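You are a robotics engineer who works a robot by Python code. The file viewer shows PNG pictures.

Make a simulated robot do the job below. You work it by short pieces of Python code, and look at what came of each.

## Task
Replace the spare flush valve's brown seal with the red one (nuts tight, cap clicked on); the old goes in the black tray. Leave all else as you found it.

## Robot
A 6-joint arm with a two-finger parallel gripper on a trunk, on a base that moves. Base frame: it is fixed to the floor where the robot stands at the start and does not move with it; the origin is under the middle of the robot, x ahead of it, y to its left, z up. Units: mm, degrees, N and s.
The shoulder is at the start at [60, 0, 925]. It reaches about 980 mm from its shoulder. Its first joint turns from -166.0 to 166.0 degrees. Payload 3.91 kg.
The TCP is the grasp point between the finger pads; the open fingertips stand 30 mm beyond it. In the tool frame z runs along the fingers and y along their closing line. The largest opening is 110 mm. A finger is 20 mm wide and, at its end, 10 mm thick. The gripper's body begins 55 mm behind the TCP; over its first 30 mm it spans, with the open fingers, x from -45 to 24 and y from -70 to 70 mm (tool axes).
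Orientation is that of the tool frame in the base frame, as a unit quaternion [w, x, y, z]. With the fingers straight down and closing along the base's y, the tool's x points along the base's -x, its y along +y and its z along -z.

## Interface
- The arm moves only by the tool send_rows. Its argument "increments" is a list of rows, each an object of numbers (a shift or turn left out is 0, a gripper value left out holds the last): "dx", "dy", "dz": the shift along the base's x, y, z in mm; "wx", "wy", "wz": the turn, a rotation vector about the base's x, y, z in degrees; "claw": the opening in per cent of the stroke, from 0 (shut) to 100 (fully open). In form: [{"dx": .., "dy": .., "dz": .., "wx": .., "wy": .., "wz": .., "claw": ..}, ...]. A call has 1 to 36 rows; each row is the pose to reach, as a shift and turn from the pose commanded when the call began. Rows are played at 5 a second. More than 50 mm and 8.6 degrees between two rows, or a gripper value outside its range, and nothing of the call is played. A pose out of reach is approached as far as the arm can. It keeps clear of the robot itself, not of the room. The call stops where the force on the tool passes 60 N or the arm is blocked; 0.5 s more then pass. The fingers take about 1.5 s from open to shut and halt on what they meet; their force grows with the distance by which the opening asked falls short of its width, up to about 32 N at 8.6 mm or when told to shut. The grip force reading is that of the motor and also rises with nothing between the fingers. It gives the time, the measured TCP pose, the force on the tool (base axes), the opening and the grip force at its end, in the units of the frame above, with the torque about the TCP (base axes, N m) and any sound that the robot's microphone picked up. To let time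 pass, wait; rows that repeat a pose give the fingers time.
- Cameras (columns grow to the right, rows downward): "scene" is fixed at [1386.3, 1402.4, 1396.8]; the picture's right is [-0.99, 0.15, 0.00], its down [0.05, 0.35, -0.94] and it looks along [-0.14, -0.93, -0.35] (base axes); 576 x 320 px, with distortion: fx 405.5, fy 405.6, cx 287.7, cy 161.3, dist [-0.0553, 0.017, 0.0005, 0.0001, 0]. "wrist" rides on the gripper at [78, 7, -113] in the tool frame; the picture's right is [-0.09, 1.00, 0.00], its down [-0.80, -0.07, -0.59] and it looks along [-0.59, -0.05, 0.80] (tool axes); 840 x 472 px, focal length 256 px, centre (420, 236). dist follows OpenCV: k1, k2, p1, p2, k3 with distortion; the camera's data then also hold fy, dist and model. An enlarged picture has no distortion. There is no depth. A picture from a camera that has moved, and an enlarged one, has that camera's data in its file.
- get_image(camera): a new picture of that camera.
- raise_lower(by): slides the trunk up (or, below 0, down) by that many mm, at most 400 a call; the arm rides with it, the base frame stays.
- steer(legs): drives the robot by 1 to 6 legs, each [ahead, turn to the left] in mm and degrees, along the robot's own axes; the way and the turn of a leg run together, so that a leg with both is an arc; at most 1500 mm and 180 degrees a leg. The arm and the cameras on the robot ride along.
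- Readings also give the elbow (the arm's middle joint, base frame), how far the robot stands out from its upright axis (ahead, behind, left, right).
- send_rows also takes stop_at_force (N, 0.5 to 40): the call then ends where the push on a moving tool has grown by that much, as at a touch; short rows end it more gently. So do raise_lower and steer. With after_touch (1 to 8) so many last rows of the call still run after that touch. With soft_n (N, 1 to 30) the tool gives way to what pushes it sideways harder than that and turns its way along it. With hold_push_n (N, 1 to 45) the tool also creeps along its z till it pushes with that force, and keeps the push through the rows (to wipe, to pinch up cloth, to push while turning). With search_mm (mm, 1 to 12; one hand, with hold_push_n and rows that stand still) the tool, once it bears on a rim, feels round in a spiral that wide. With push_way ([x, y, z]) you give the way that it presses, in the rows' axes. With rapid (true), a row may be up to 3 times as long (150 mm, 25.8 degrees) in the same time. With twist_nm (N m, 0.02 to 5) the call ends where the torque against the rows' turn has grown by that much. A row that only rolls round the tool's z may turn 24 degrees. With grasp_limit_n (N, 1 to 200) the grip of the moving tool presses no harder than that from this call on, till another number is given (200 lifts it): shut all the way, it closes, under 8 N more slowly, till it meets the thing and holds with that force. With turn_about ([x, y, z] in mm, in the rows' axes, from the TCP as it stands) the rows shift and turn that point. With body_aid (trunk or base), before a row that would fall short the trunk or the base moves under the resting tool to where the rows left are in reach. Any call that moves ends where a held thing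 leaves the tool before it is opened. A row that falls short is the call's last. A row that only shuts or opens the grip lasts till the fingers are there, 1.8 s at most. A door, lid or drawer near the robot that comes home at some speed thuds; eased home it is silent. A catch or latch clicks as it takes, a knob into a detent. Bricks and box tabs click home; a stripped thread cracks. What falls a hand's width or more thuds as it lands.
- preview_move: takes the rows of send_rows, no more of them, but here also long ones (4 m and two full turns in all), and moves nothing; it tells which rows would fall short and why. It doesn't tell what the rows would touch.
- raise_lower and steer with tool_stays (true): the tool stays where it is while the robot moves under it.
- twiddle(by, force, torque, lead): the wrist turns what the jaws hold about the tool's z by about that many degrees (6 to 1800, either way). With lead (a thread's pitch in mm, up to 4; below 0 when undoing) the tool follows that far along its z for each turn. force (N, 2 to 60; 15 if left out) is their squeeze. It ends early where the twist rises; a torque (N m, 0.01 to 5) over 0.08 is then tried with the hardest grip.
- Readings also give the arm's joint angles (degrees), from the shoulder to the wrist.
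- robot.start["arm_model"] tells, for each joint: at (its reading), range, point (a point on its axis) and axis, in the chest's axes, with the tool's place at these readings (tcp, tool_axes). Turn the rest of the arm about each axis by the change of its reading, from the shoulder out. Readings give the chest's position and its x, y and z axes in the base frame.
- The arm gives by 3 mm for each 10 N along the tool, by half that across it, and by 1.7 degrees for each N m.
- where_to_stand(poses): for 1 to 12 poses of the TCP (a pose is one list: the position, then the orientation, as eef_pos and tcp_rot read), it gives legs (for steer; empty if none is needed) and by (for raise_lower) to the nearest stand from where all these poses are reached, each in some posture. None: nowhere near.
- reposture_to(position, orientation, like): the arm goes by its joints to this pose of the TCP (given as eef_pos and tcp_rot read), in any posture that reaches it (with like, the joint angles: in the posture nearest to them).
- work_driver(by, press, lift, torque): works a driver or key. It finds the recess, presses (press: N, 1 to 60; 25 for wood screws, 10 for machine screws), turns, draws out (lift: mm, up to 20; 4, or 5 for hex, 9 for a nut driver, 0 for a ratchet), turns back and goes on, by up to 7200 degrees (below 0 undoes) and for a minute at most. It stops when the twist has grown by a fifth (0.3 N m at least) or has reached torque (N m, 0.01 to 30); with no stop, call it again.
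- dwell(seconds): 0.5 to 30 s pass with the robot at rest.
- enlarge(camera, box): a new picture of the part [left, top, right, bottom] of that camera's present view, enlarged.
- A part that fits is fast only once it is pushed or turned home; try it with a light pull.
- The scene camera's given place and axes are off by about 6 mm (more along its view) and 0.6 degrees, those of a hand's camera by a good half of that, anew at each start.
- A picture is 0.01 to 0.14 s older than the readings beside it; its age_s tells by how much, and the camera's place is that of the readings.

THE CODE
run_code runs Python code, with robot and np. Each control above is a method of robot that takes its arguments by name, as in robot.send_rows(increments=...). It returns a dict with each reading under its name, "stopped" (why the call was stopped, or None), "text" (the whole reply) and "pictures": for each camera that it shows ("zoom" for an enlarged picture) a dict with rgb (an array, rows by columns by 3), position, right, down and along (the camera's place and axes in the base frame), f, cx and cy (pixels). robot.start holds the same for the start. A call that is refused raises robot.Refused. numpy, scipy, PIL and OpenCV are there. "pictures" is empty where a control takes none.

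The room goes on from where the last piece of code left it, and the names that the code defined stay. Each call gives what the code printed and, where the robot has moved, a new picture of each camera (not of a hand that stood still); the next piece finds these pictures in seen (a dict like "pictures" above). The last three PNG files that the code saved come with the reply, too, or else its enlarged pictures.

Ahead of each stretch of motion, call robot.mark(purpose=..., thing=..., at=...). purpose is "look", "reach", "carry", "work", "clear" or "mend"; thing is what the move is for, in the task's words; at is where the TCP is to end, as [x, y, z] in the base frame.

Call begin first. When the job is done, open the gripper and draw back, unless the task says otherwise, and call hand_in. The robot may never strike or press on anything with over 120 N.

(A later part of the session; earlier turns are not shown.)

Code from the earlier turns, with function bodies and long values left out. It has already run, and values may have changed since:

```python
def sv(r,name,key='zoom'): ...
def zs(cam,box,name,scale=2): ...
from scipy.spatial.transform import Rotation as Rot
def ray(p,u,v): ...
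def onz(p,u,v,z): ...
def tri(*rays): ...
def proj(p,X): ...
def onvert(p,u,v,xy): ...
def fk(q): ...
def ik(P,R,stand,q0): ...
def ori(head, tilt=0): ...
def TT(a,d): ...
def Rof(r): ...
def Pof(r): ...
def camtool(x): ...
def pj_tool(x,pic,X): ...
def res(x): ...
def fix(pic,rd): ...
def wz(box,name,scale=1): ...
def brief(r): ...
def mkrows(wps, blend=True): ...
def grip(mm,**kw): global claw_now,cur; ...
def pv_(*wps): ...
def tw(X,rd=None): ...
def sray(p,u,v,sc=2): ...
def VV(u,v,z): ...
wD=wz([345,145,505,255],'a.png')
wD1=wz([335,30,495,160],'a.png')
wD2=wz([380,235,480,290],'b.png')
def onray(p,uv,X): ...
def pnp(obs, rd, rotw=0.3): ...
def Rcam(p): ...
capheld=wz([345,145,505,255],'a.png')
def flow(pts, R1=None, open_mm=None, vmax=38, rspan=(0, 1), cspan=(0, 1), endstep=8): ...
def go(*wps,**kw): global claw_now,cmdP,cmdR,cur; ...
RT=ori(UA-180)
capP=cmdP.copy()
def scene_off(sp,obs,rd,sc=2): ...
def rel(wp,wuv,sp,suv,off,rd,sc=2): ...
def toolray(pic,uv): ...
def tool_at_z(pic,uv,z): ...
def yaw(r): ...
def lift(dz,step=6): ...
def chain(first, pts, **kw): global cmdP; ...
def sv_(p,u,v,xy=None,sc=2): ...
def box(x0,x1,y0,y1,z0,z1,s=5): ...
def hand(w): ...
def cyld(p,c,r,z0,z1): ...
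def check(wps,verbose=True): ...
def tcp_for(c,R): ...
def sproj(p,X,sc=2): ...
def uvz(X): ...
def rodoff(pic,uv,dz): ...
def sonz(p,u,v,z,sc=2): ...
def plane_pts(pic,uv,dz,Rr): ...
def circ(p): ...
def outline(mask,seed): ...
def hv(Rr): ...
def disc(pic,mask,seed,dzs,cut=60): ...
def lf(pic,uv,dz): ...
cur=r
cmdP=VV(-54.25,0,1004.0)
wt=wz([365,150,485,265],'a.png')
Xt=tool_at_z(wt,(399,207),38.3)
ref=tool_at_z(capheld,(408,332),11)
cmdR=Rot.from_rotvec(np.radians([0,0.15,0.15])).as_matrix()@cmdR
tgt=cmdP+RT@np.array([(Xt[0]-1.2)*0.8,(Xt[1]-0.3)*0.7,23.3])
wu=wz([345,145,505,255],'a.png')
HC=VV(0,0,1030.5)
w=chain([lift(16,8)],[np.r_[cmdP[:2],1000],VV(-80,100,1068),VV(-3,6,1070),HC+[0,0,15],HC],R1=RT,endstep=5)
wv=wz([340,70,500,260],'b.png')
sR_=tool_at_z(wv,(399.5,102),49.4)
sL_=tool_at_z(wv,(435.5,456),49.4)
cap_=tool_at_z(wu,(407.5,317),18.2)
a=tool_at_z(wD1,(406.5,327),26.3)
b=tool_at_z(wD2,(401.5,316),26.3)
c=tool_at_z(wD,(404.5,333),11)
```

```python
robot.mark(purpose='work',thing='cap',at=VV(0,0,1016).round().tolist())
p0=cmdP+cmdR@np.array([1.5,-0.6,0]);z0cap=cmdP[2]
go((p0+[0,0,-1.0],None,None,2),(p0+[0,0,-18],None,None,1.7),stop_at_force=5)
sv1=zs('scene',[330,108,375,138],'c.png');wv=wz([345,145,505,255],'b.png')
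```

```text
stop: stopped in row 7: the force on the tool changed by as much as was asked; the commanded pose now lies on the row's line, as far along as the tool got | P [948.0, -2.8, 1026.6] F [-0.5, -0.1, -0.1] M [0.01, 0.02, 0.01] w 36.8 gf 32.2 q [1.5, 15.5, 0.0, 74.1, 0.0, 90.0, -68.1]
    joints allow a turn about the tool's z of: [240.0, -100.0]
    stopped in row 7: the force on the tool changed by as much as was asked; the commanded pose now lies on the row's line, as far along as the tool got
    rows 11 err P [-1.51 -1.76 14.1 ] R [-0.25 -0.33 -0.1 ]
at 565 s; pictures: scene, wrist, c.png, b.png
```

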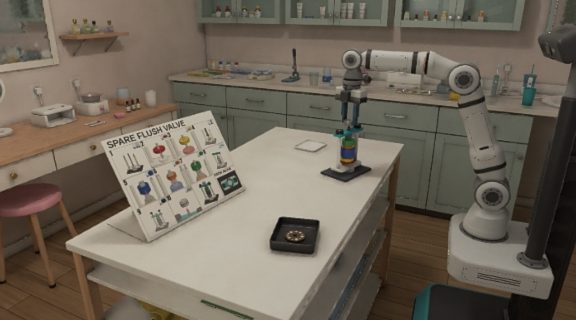

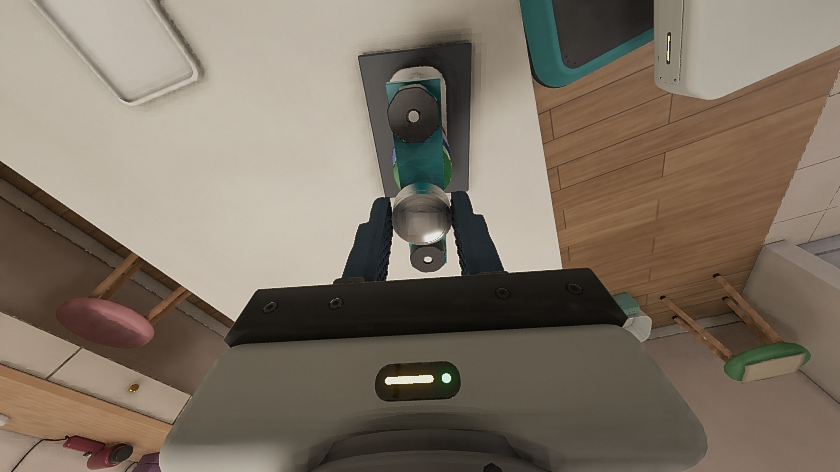

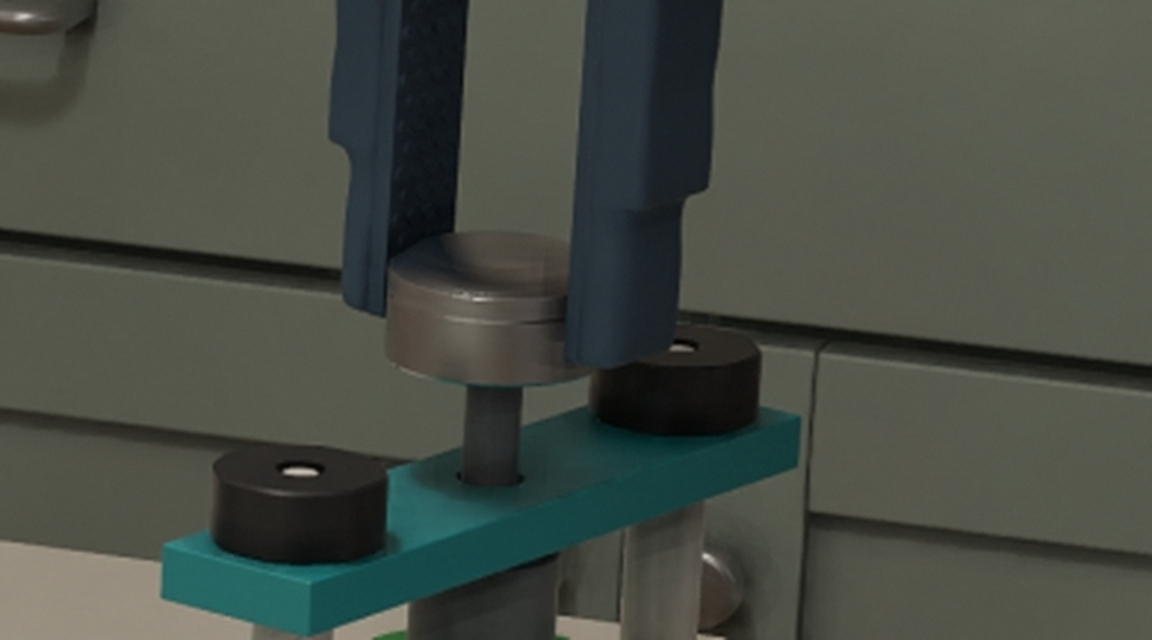

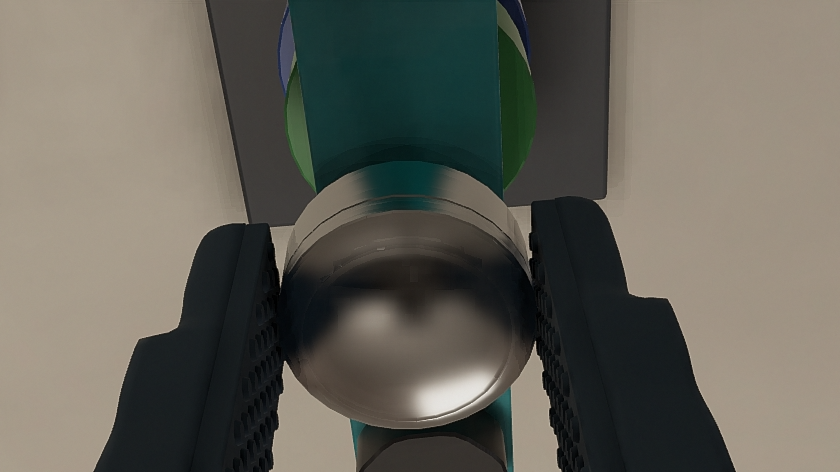

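```python
wv=wz([370,85,470,150],'a.png');wv2=wz([390,235,470,280],'b.png')
print(proj(wv,tw([54.3,0,44])),proj(wv2,tw([-54.3,0,44])))
```

```text
[370.99 202.86] [387.12 229.85]
at 565 s; pictures: a.png, b.png
```

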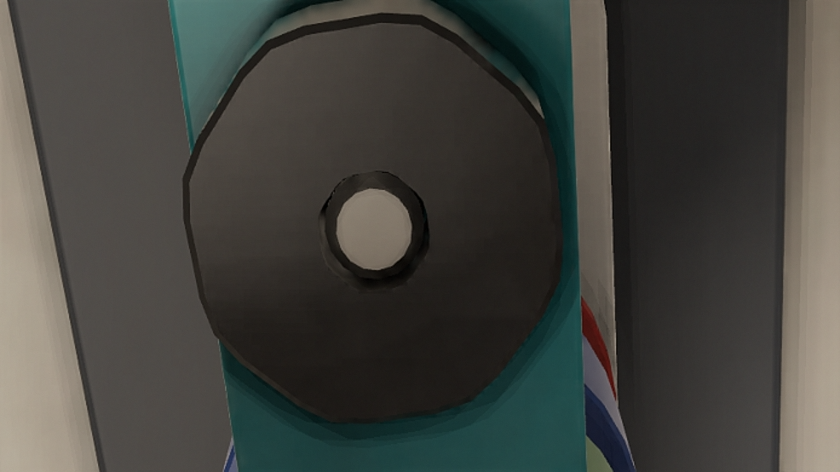

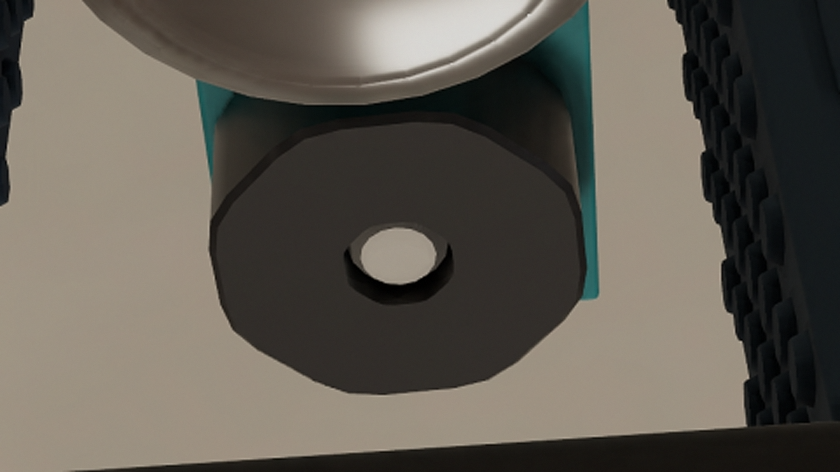

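```python
for z in (42.5,43.2,44):
    a=tool_at_z(wv,(374,229),z);b=tool_at_z(wv2,(398,255.5),z);print(z,np.linalg.norm(a-b),(a+b)/2,(a+b)/2-cap_)
```

```text
42.5 108.38805611242324 [-1.51  0.41 42.5 ] [-0.44  0.1  24.3 ]
43.2 108.8671400328686 [-1.89  0.38 43.2 ] [-0.81  0.08 25.  ]
44 109.41466451337757 [-2.32  0.35 44.  ] [-1.24  0.05 25.8 ]
at 565 s; pictures: none, as the robot has not moved
```

```python
p0=cmdP+cmdR@np.array([0.4,0.25,0])
go((p0+[0,0,-0.8],None,None,2),(p0+[0,0,-19],None,None,1.5),stop_at_force=22)
sv1=zs('scene',[325,118,370,148],'c.png');wv=wz([345,145,505,255],'b.png')
```

```text
stop: None | P [947.7, -2.0, 1015.9] F [1.2, -0.6, 18.3] M [0.17, 0.12, -0.03] w 36.8 gf 32.0 q [1.5, 15.4, 0.0, 75.9, 0.1, 88.2, -68.1]
    joints allow a turn about the tool's z of: [240.0, -100.0]
    heard: snap
    rows 14 err P [-1.34 -0.92  8.3 ] R [-0.14 -0.65 -0.21]
at 568 s; pictures: scene, wrist, c.png, b.png
```

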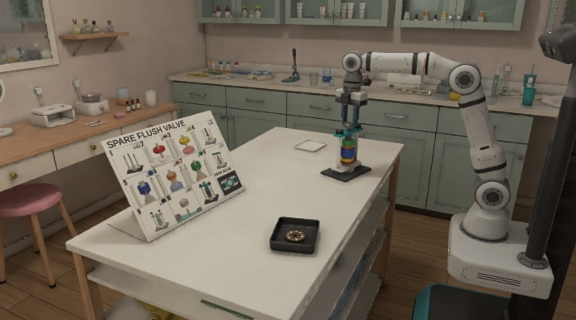

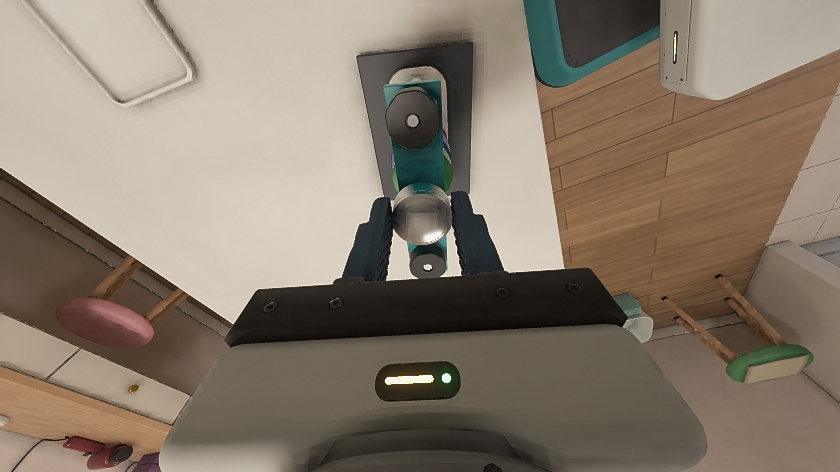

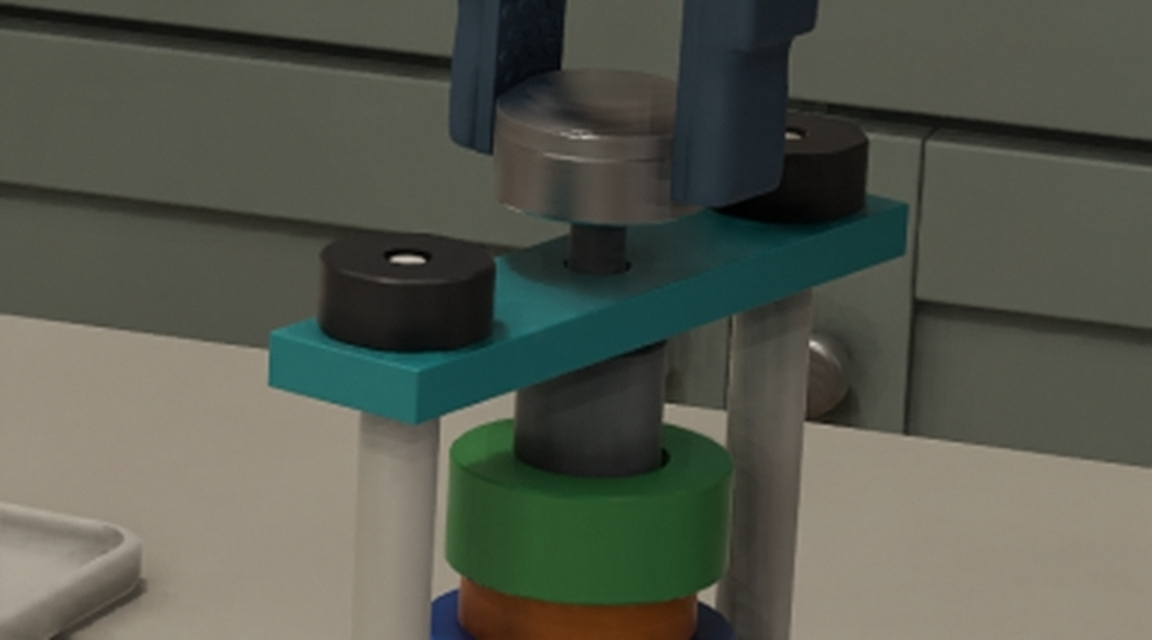

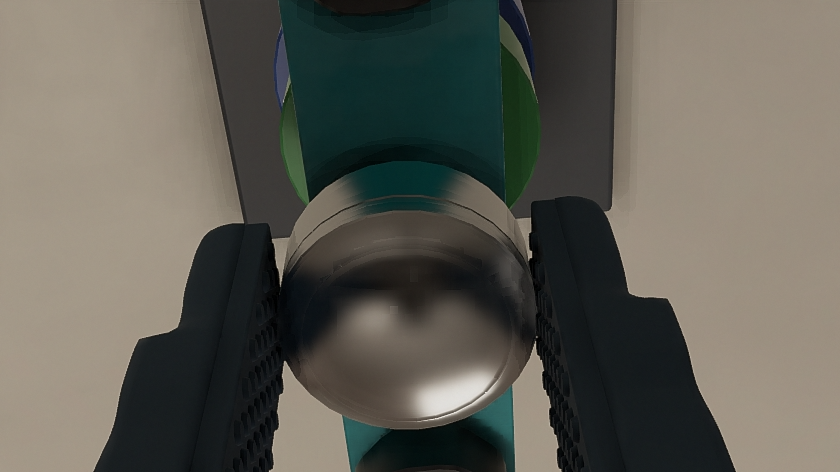

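```python
go((cmdP+[0,0,6.5],None,None,2.2),(cmdP+[0,0,6.5],None,None,2.2))
fz=cur.get('mean force',cur['contact_force'])[2];k=(18.3-fz)/6.5;dz=min(3.0,(fz+3.0)/max(k,2.3));print(fz,k,dz)
if dz>0.2:
    p_=cmdP+[0,0,dz];go((p_,None,None,1.0),(p_,None,None,1.0),(p_,None,None,1.0))
sv1=zs('scene',[325,118,370,148],'c.png')
```

```text
stop: None | P [947.8, -2.0, 1015.9] F [0.9, -0.9, 4.2] M [0.02, 0.01, -0.06] w 36.8 gf 32.1 q [1.5, 15.3, 0.0, 75.9, 0.1, 88.3, -68.1]
    joints allow a turn about the tool's z of: [240.0, -100.0]
    rows 4 err P [-1.24 -0.92  1.8 ] R [-0.22 -0.44 -0.1 ]
4.2 2.1692307692307695 3.0
stop: None | P [947.8, -2.0, 1015.9] F [-3.8, 1.1, -0.3] M [-0.02, -0.05, 0.0] w 36.8 gf 31.6 q [1.5, 15.3, 0.0, 75.8, 0.0, 88.4, -68.1]
    mean force: [-3.96, 0.88, -0.95]
    joints allow a turn about the tool's z of: [240.0, -100.0]
    rows 5 err P [-1.24 -0.92 -1.2 ] R [-0.25 -0.33 -0.21]
at 571 s; pictures: scene, wrist, c.png
```

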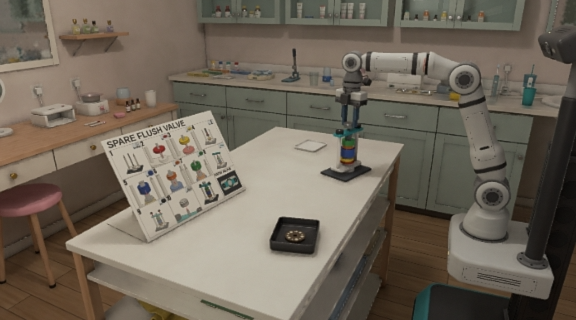

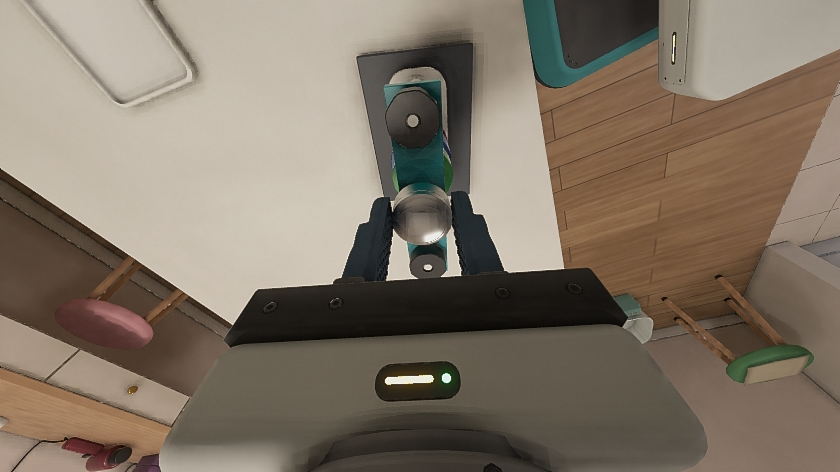

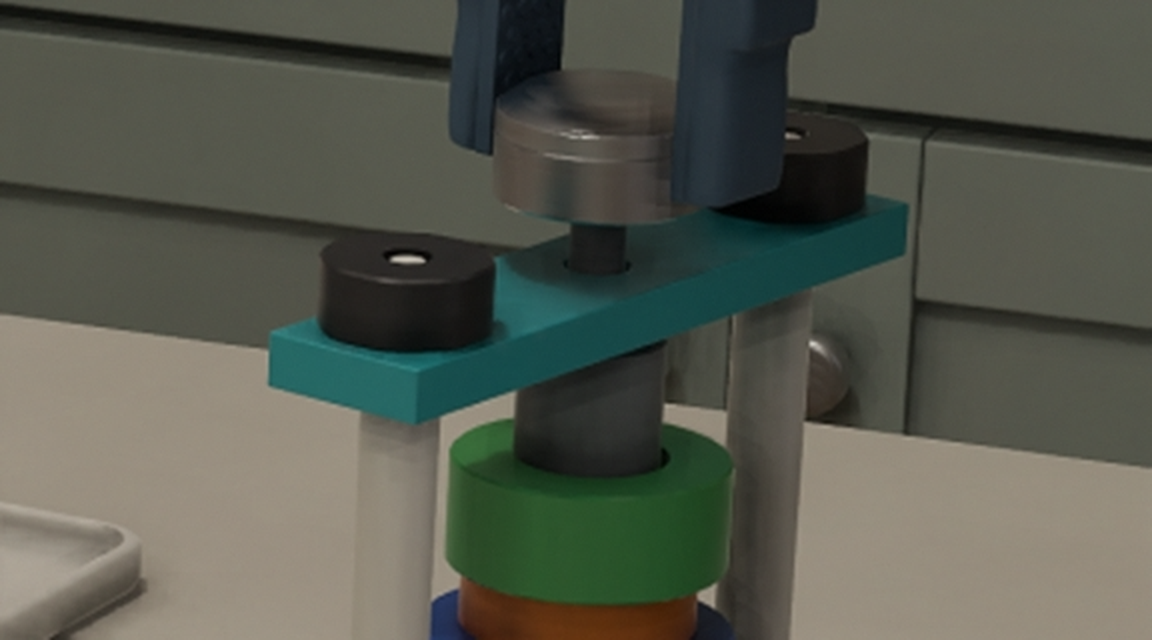

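```python
p_=cmdP+[-0.3,0.1,1.1];go((p_,None,None,1.5),(p_,None,None,1.5),(p_,None,None,1.5))
sv1=zs('scene',[325,118,370,148],'c.png')
```

```text
stop: None | P [947.8, -2.0, 1015.9] F [-1.6, 1.2, -2.1] M [-0.02, -0.02, 0.03] w 36.8 gf 32.2 q [1.5, 15.3, 0.0, 75.9, 0.0, 88.4, -68.1]
    mean force: [-1.42, 0.88, -2.94]
    joints allow a turn about the tool's z of: [240.0, -100.0]
    rows 3 err P [-0.94 -1.02 -2.3 ] R [-0.25 -0.33 -0.21]
at 571 s; pictures: scene, wrist, c.png
```

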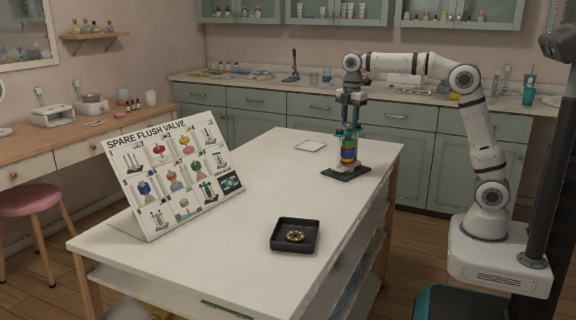

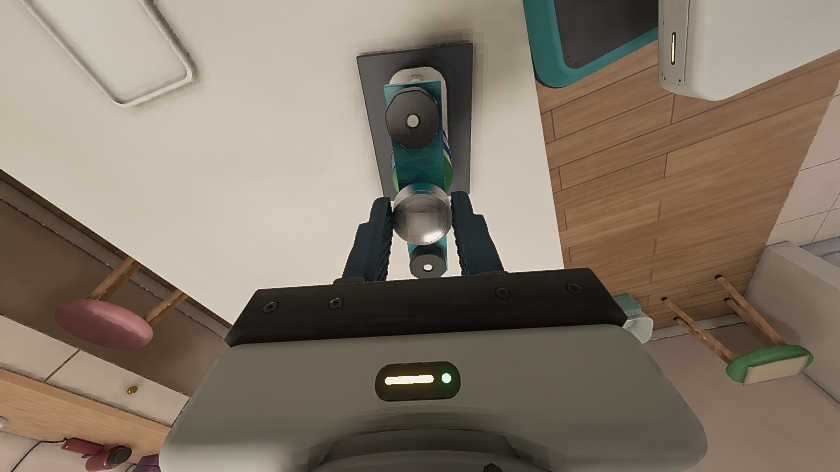

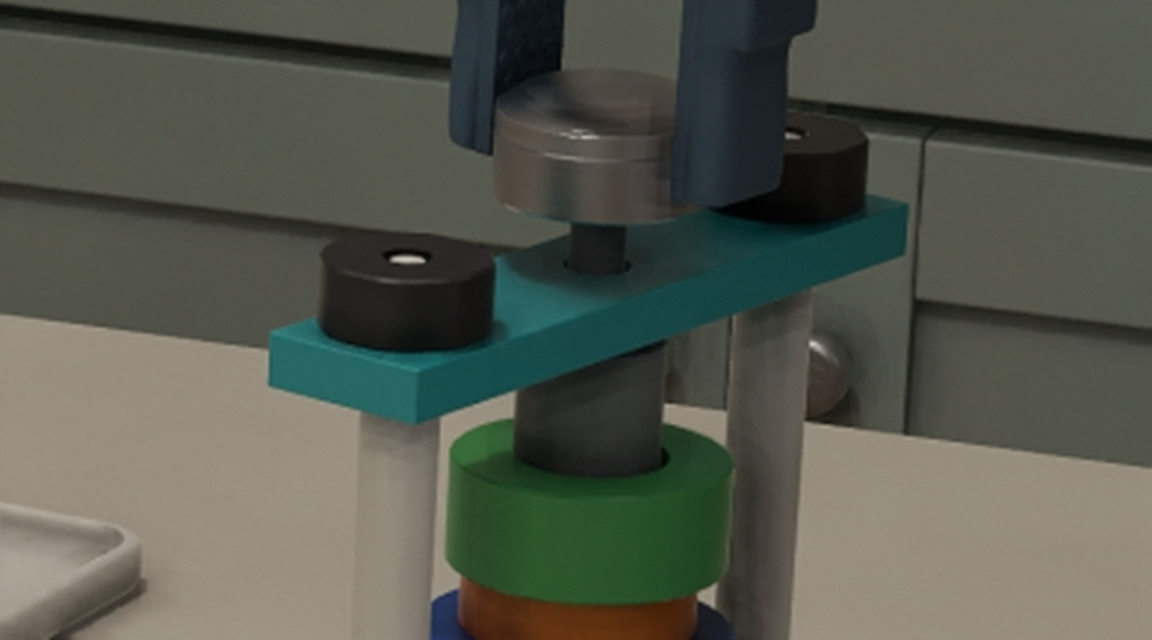

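```python
end=VV(-20,-140,1100)
robot.mark(purpose='clear',thing='cap',at=end.round().tolist())
grip(62)
w=chain([lift(26,13)],[np.r_[cmdP[:2],1095],end],R1=RT,open_mm=110,cspan=(0.1,0.8));check(w,False)
go(*w)
f1=zs('scene',[310,118,385,185],'a.png');f2=zs('scene',[255,208,335,260],'b.png');f3=zs('scene',[50,100,420,320],'c.png')
```

```text
stop: None | P [947.2, -1.0, 1017.1] F [0.3, -0.4, -0.1] M [0.02, -0.02, 0.02] w 62.2 gf 0.1 q [1.5, 15.3, 0.0, 75.7, 0.0, 88.6, -68.1]
    mean force: [-0.36, 0.42, -1.08]
    joints allow a turn about the tool's z of: [240.0, -100.0]
stop: None | P [847.5, 98.8, 1099.5] F [-0.5, 0.3, -0.3] M [0.02, 0.01, -0.02] w 110.0 gf 0.2 q [-4.1, -3.0, 0.0, 85.1, -0.3, 97.7, -62.6]
    joints allow a turn about the tool's z of: [230.0, -110.0]
    rows 9 err P [-2.09 -0.79 -0.5 ] R [-0.25  0.04 -0.32]
at 574 s; pictures: scene, wrist, a.png, b.png, c.png
```

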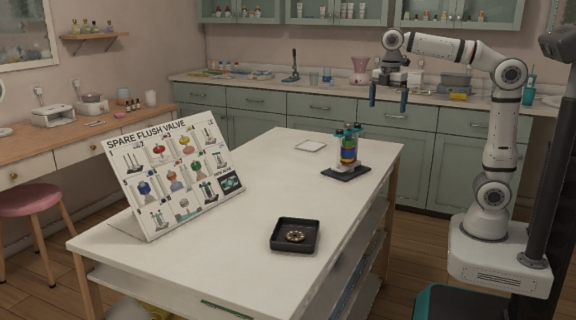

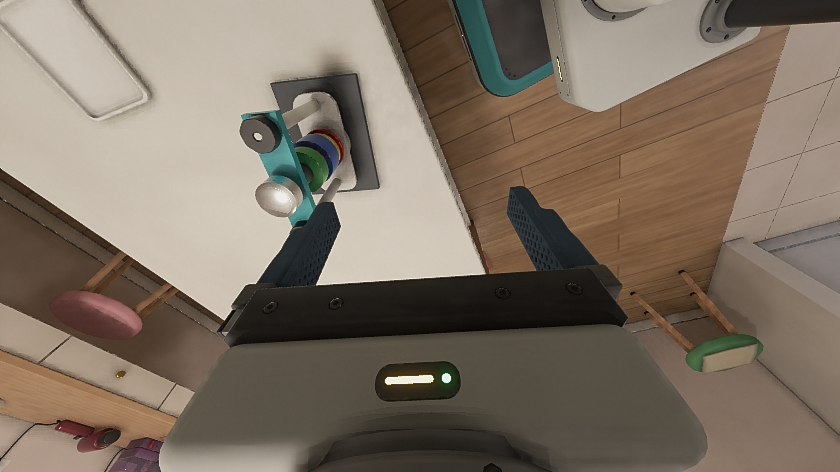

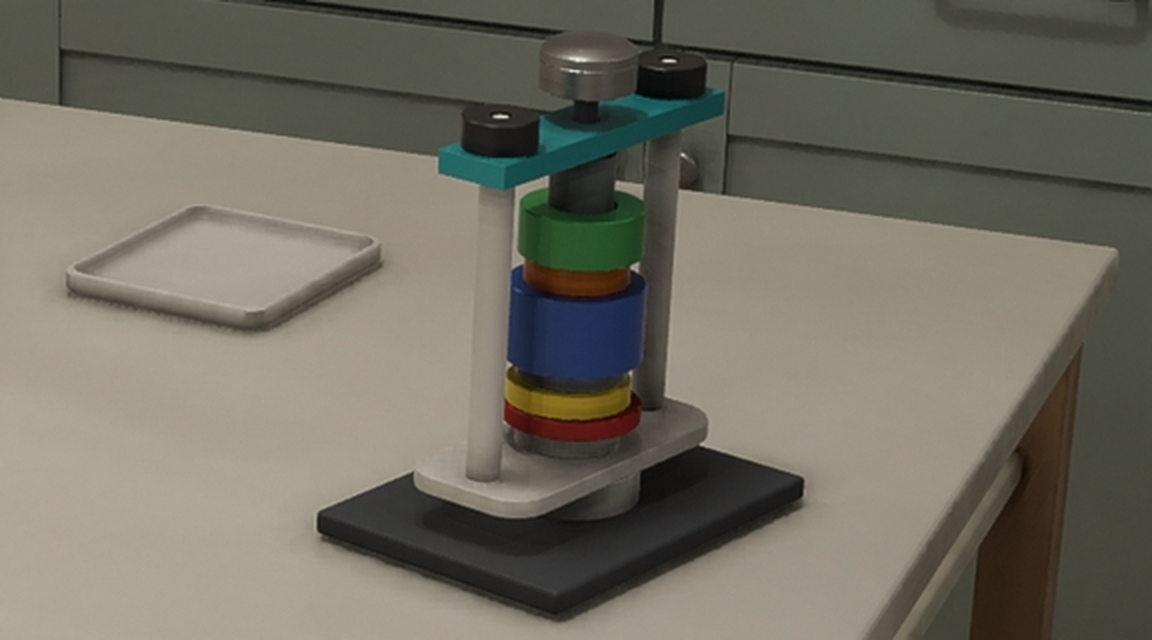

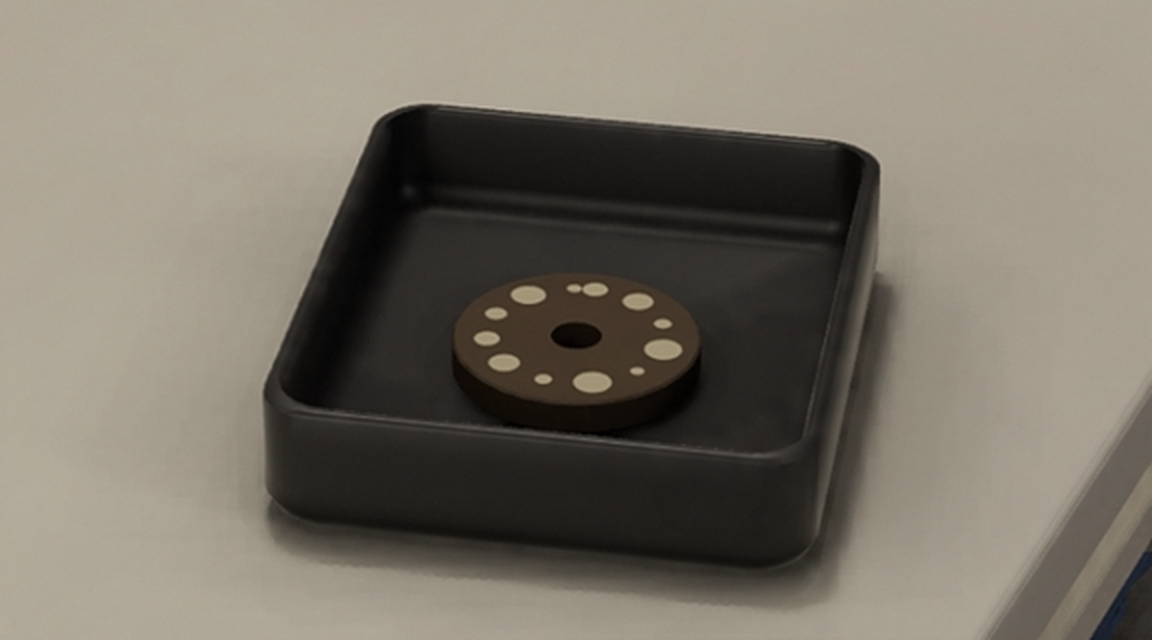

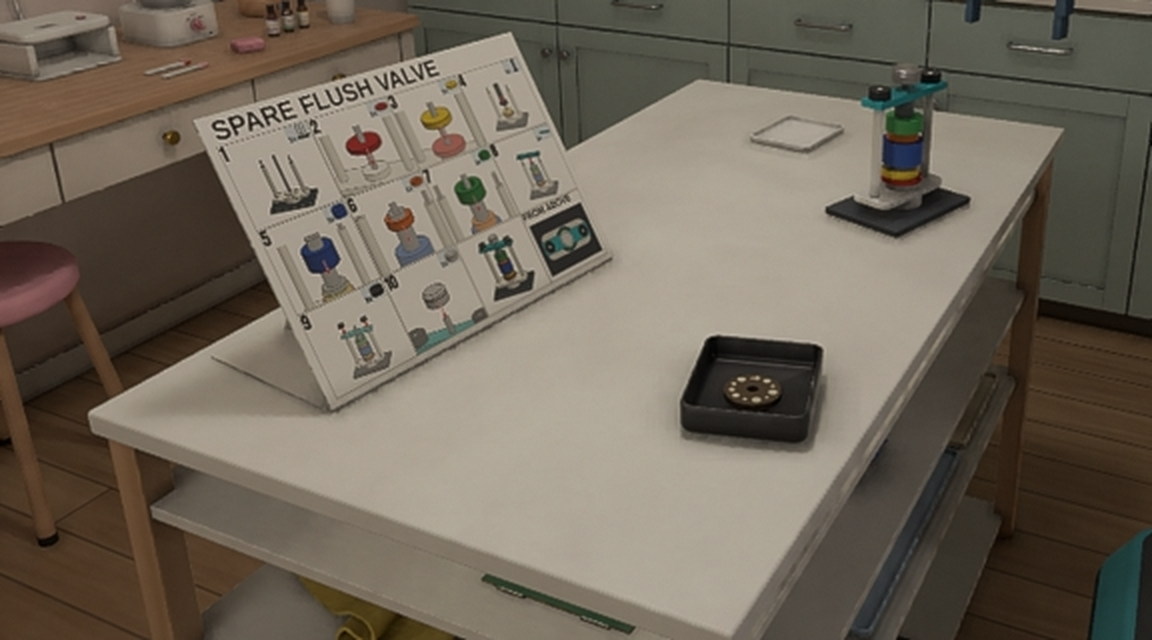

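Request:
hand_in()

```text
Handed in.
```

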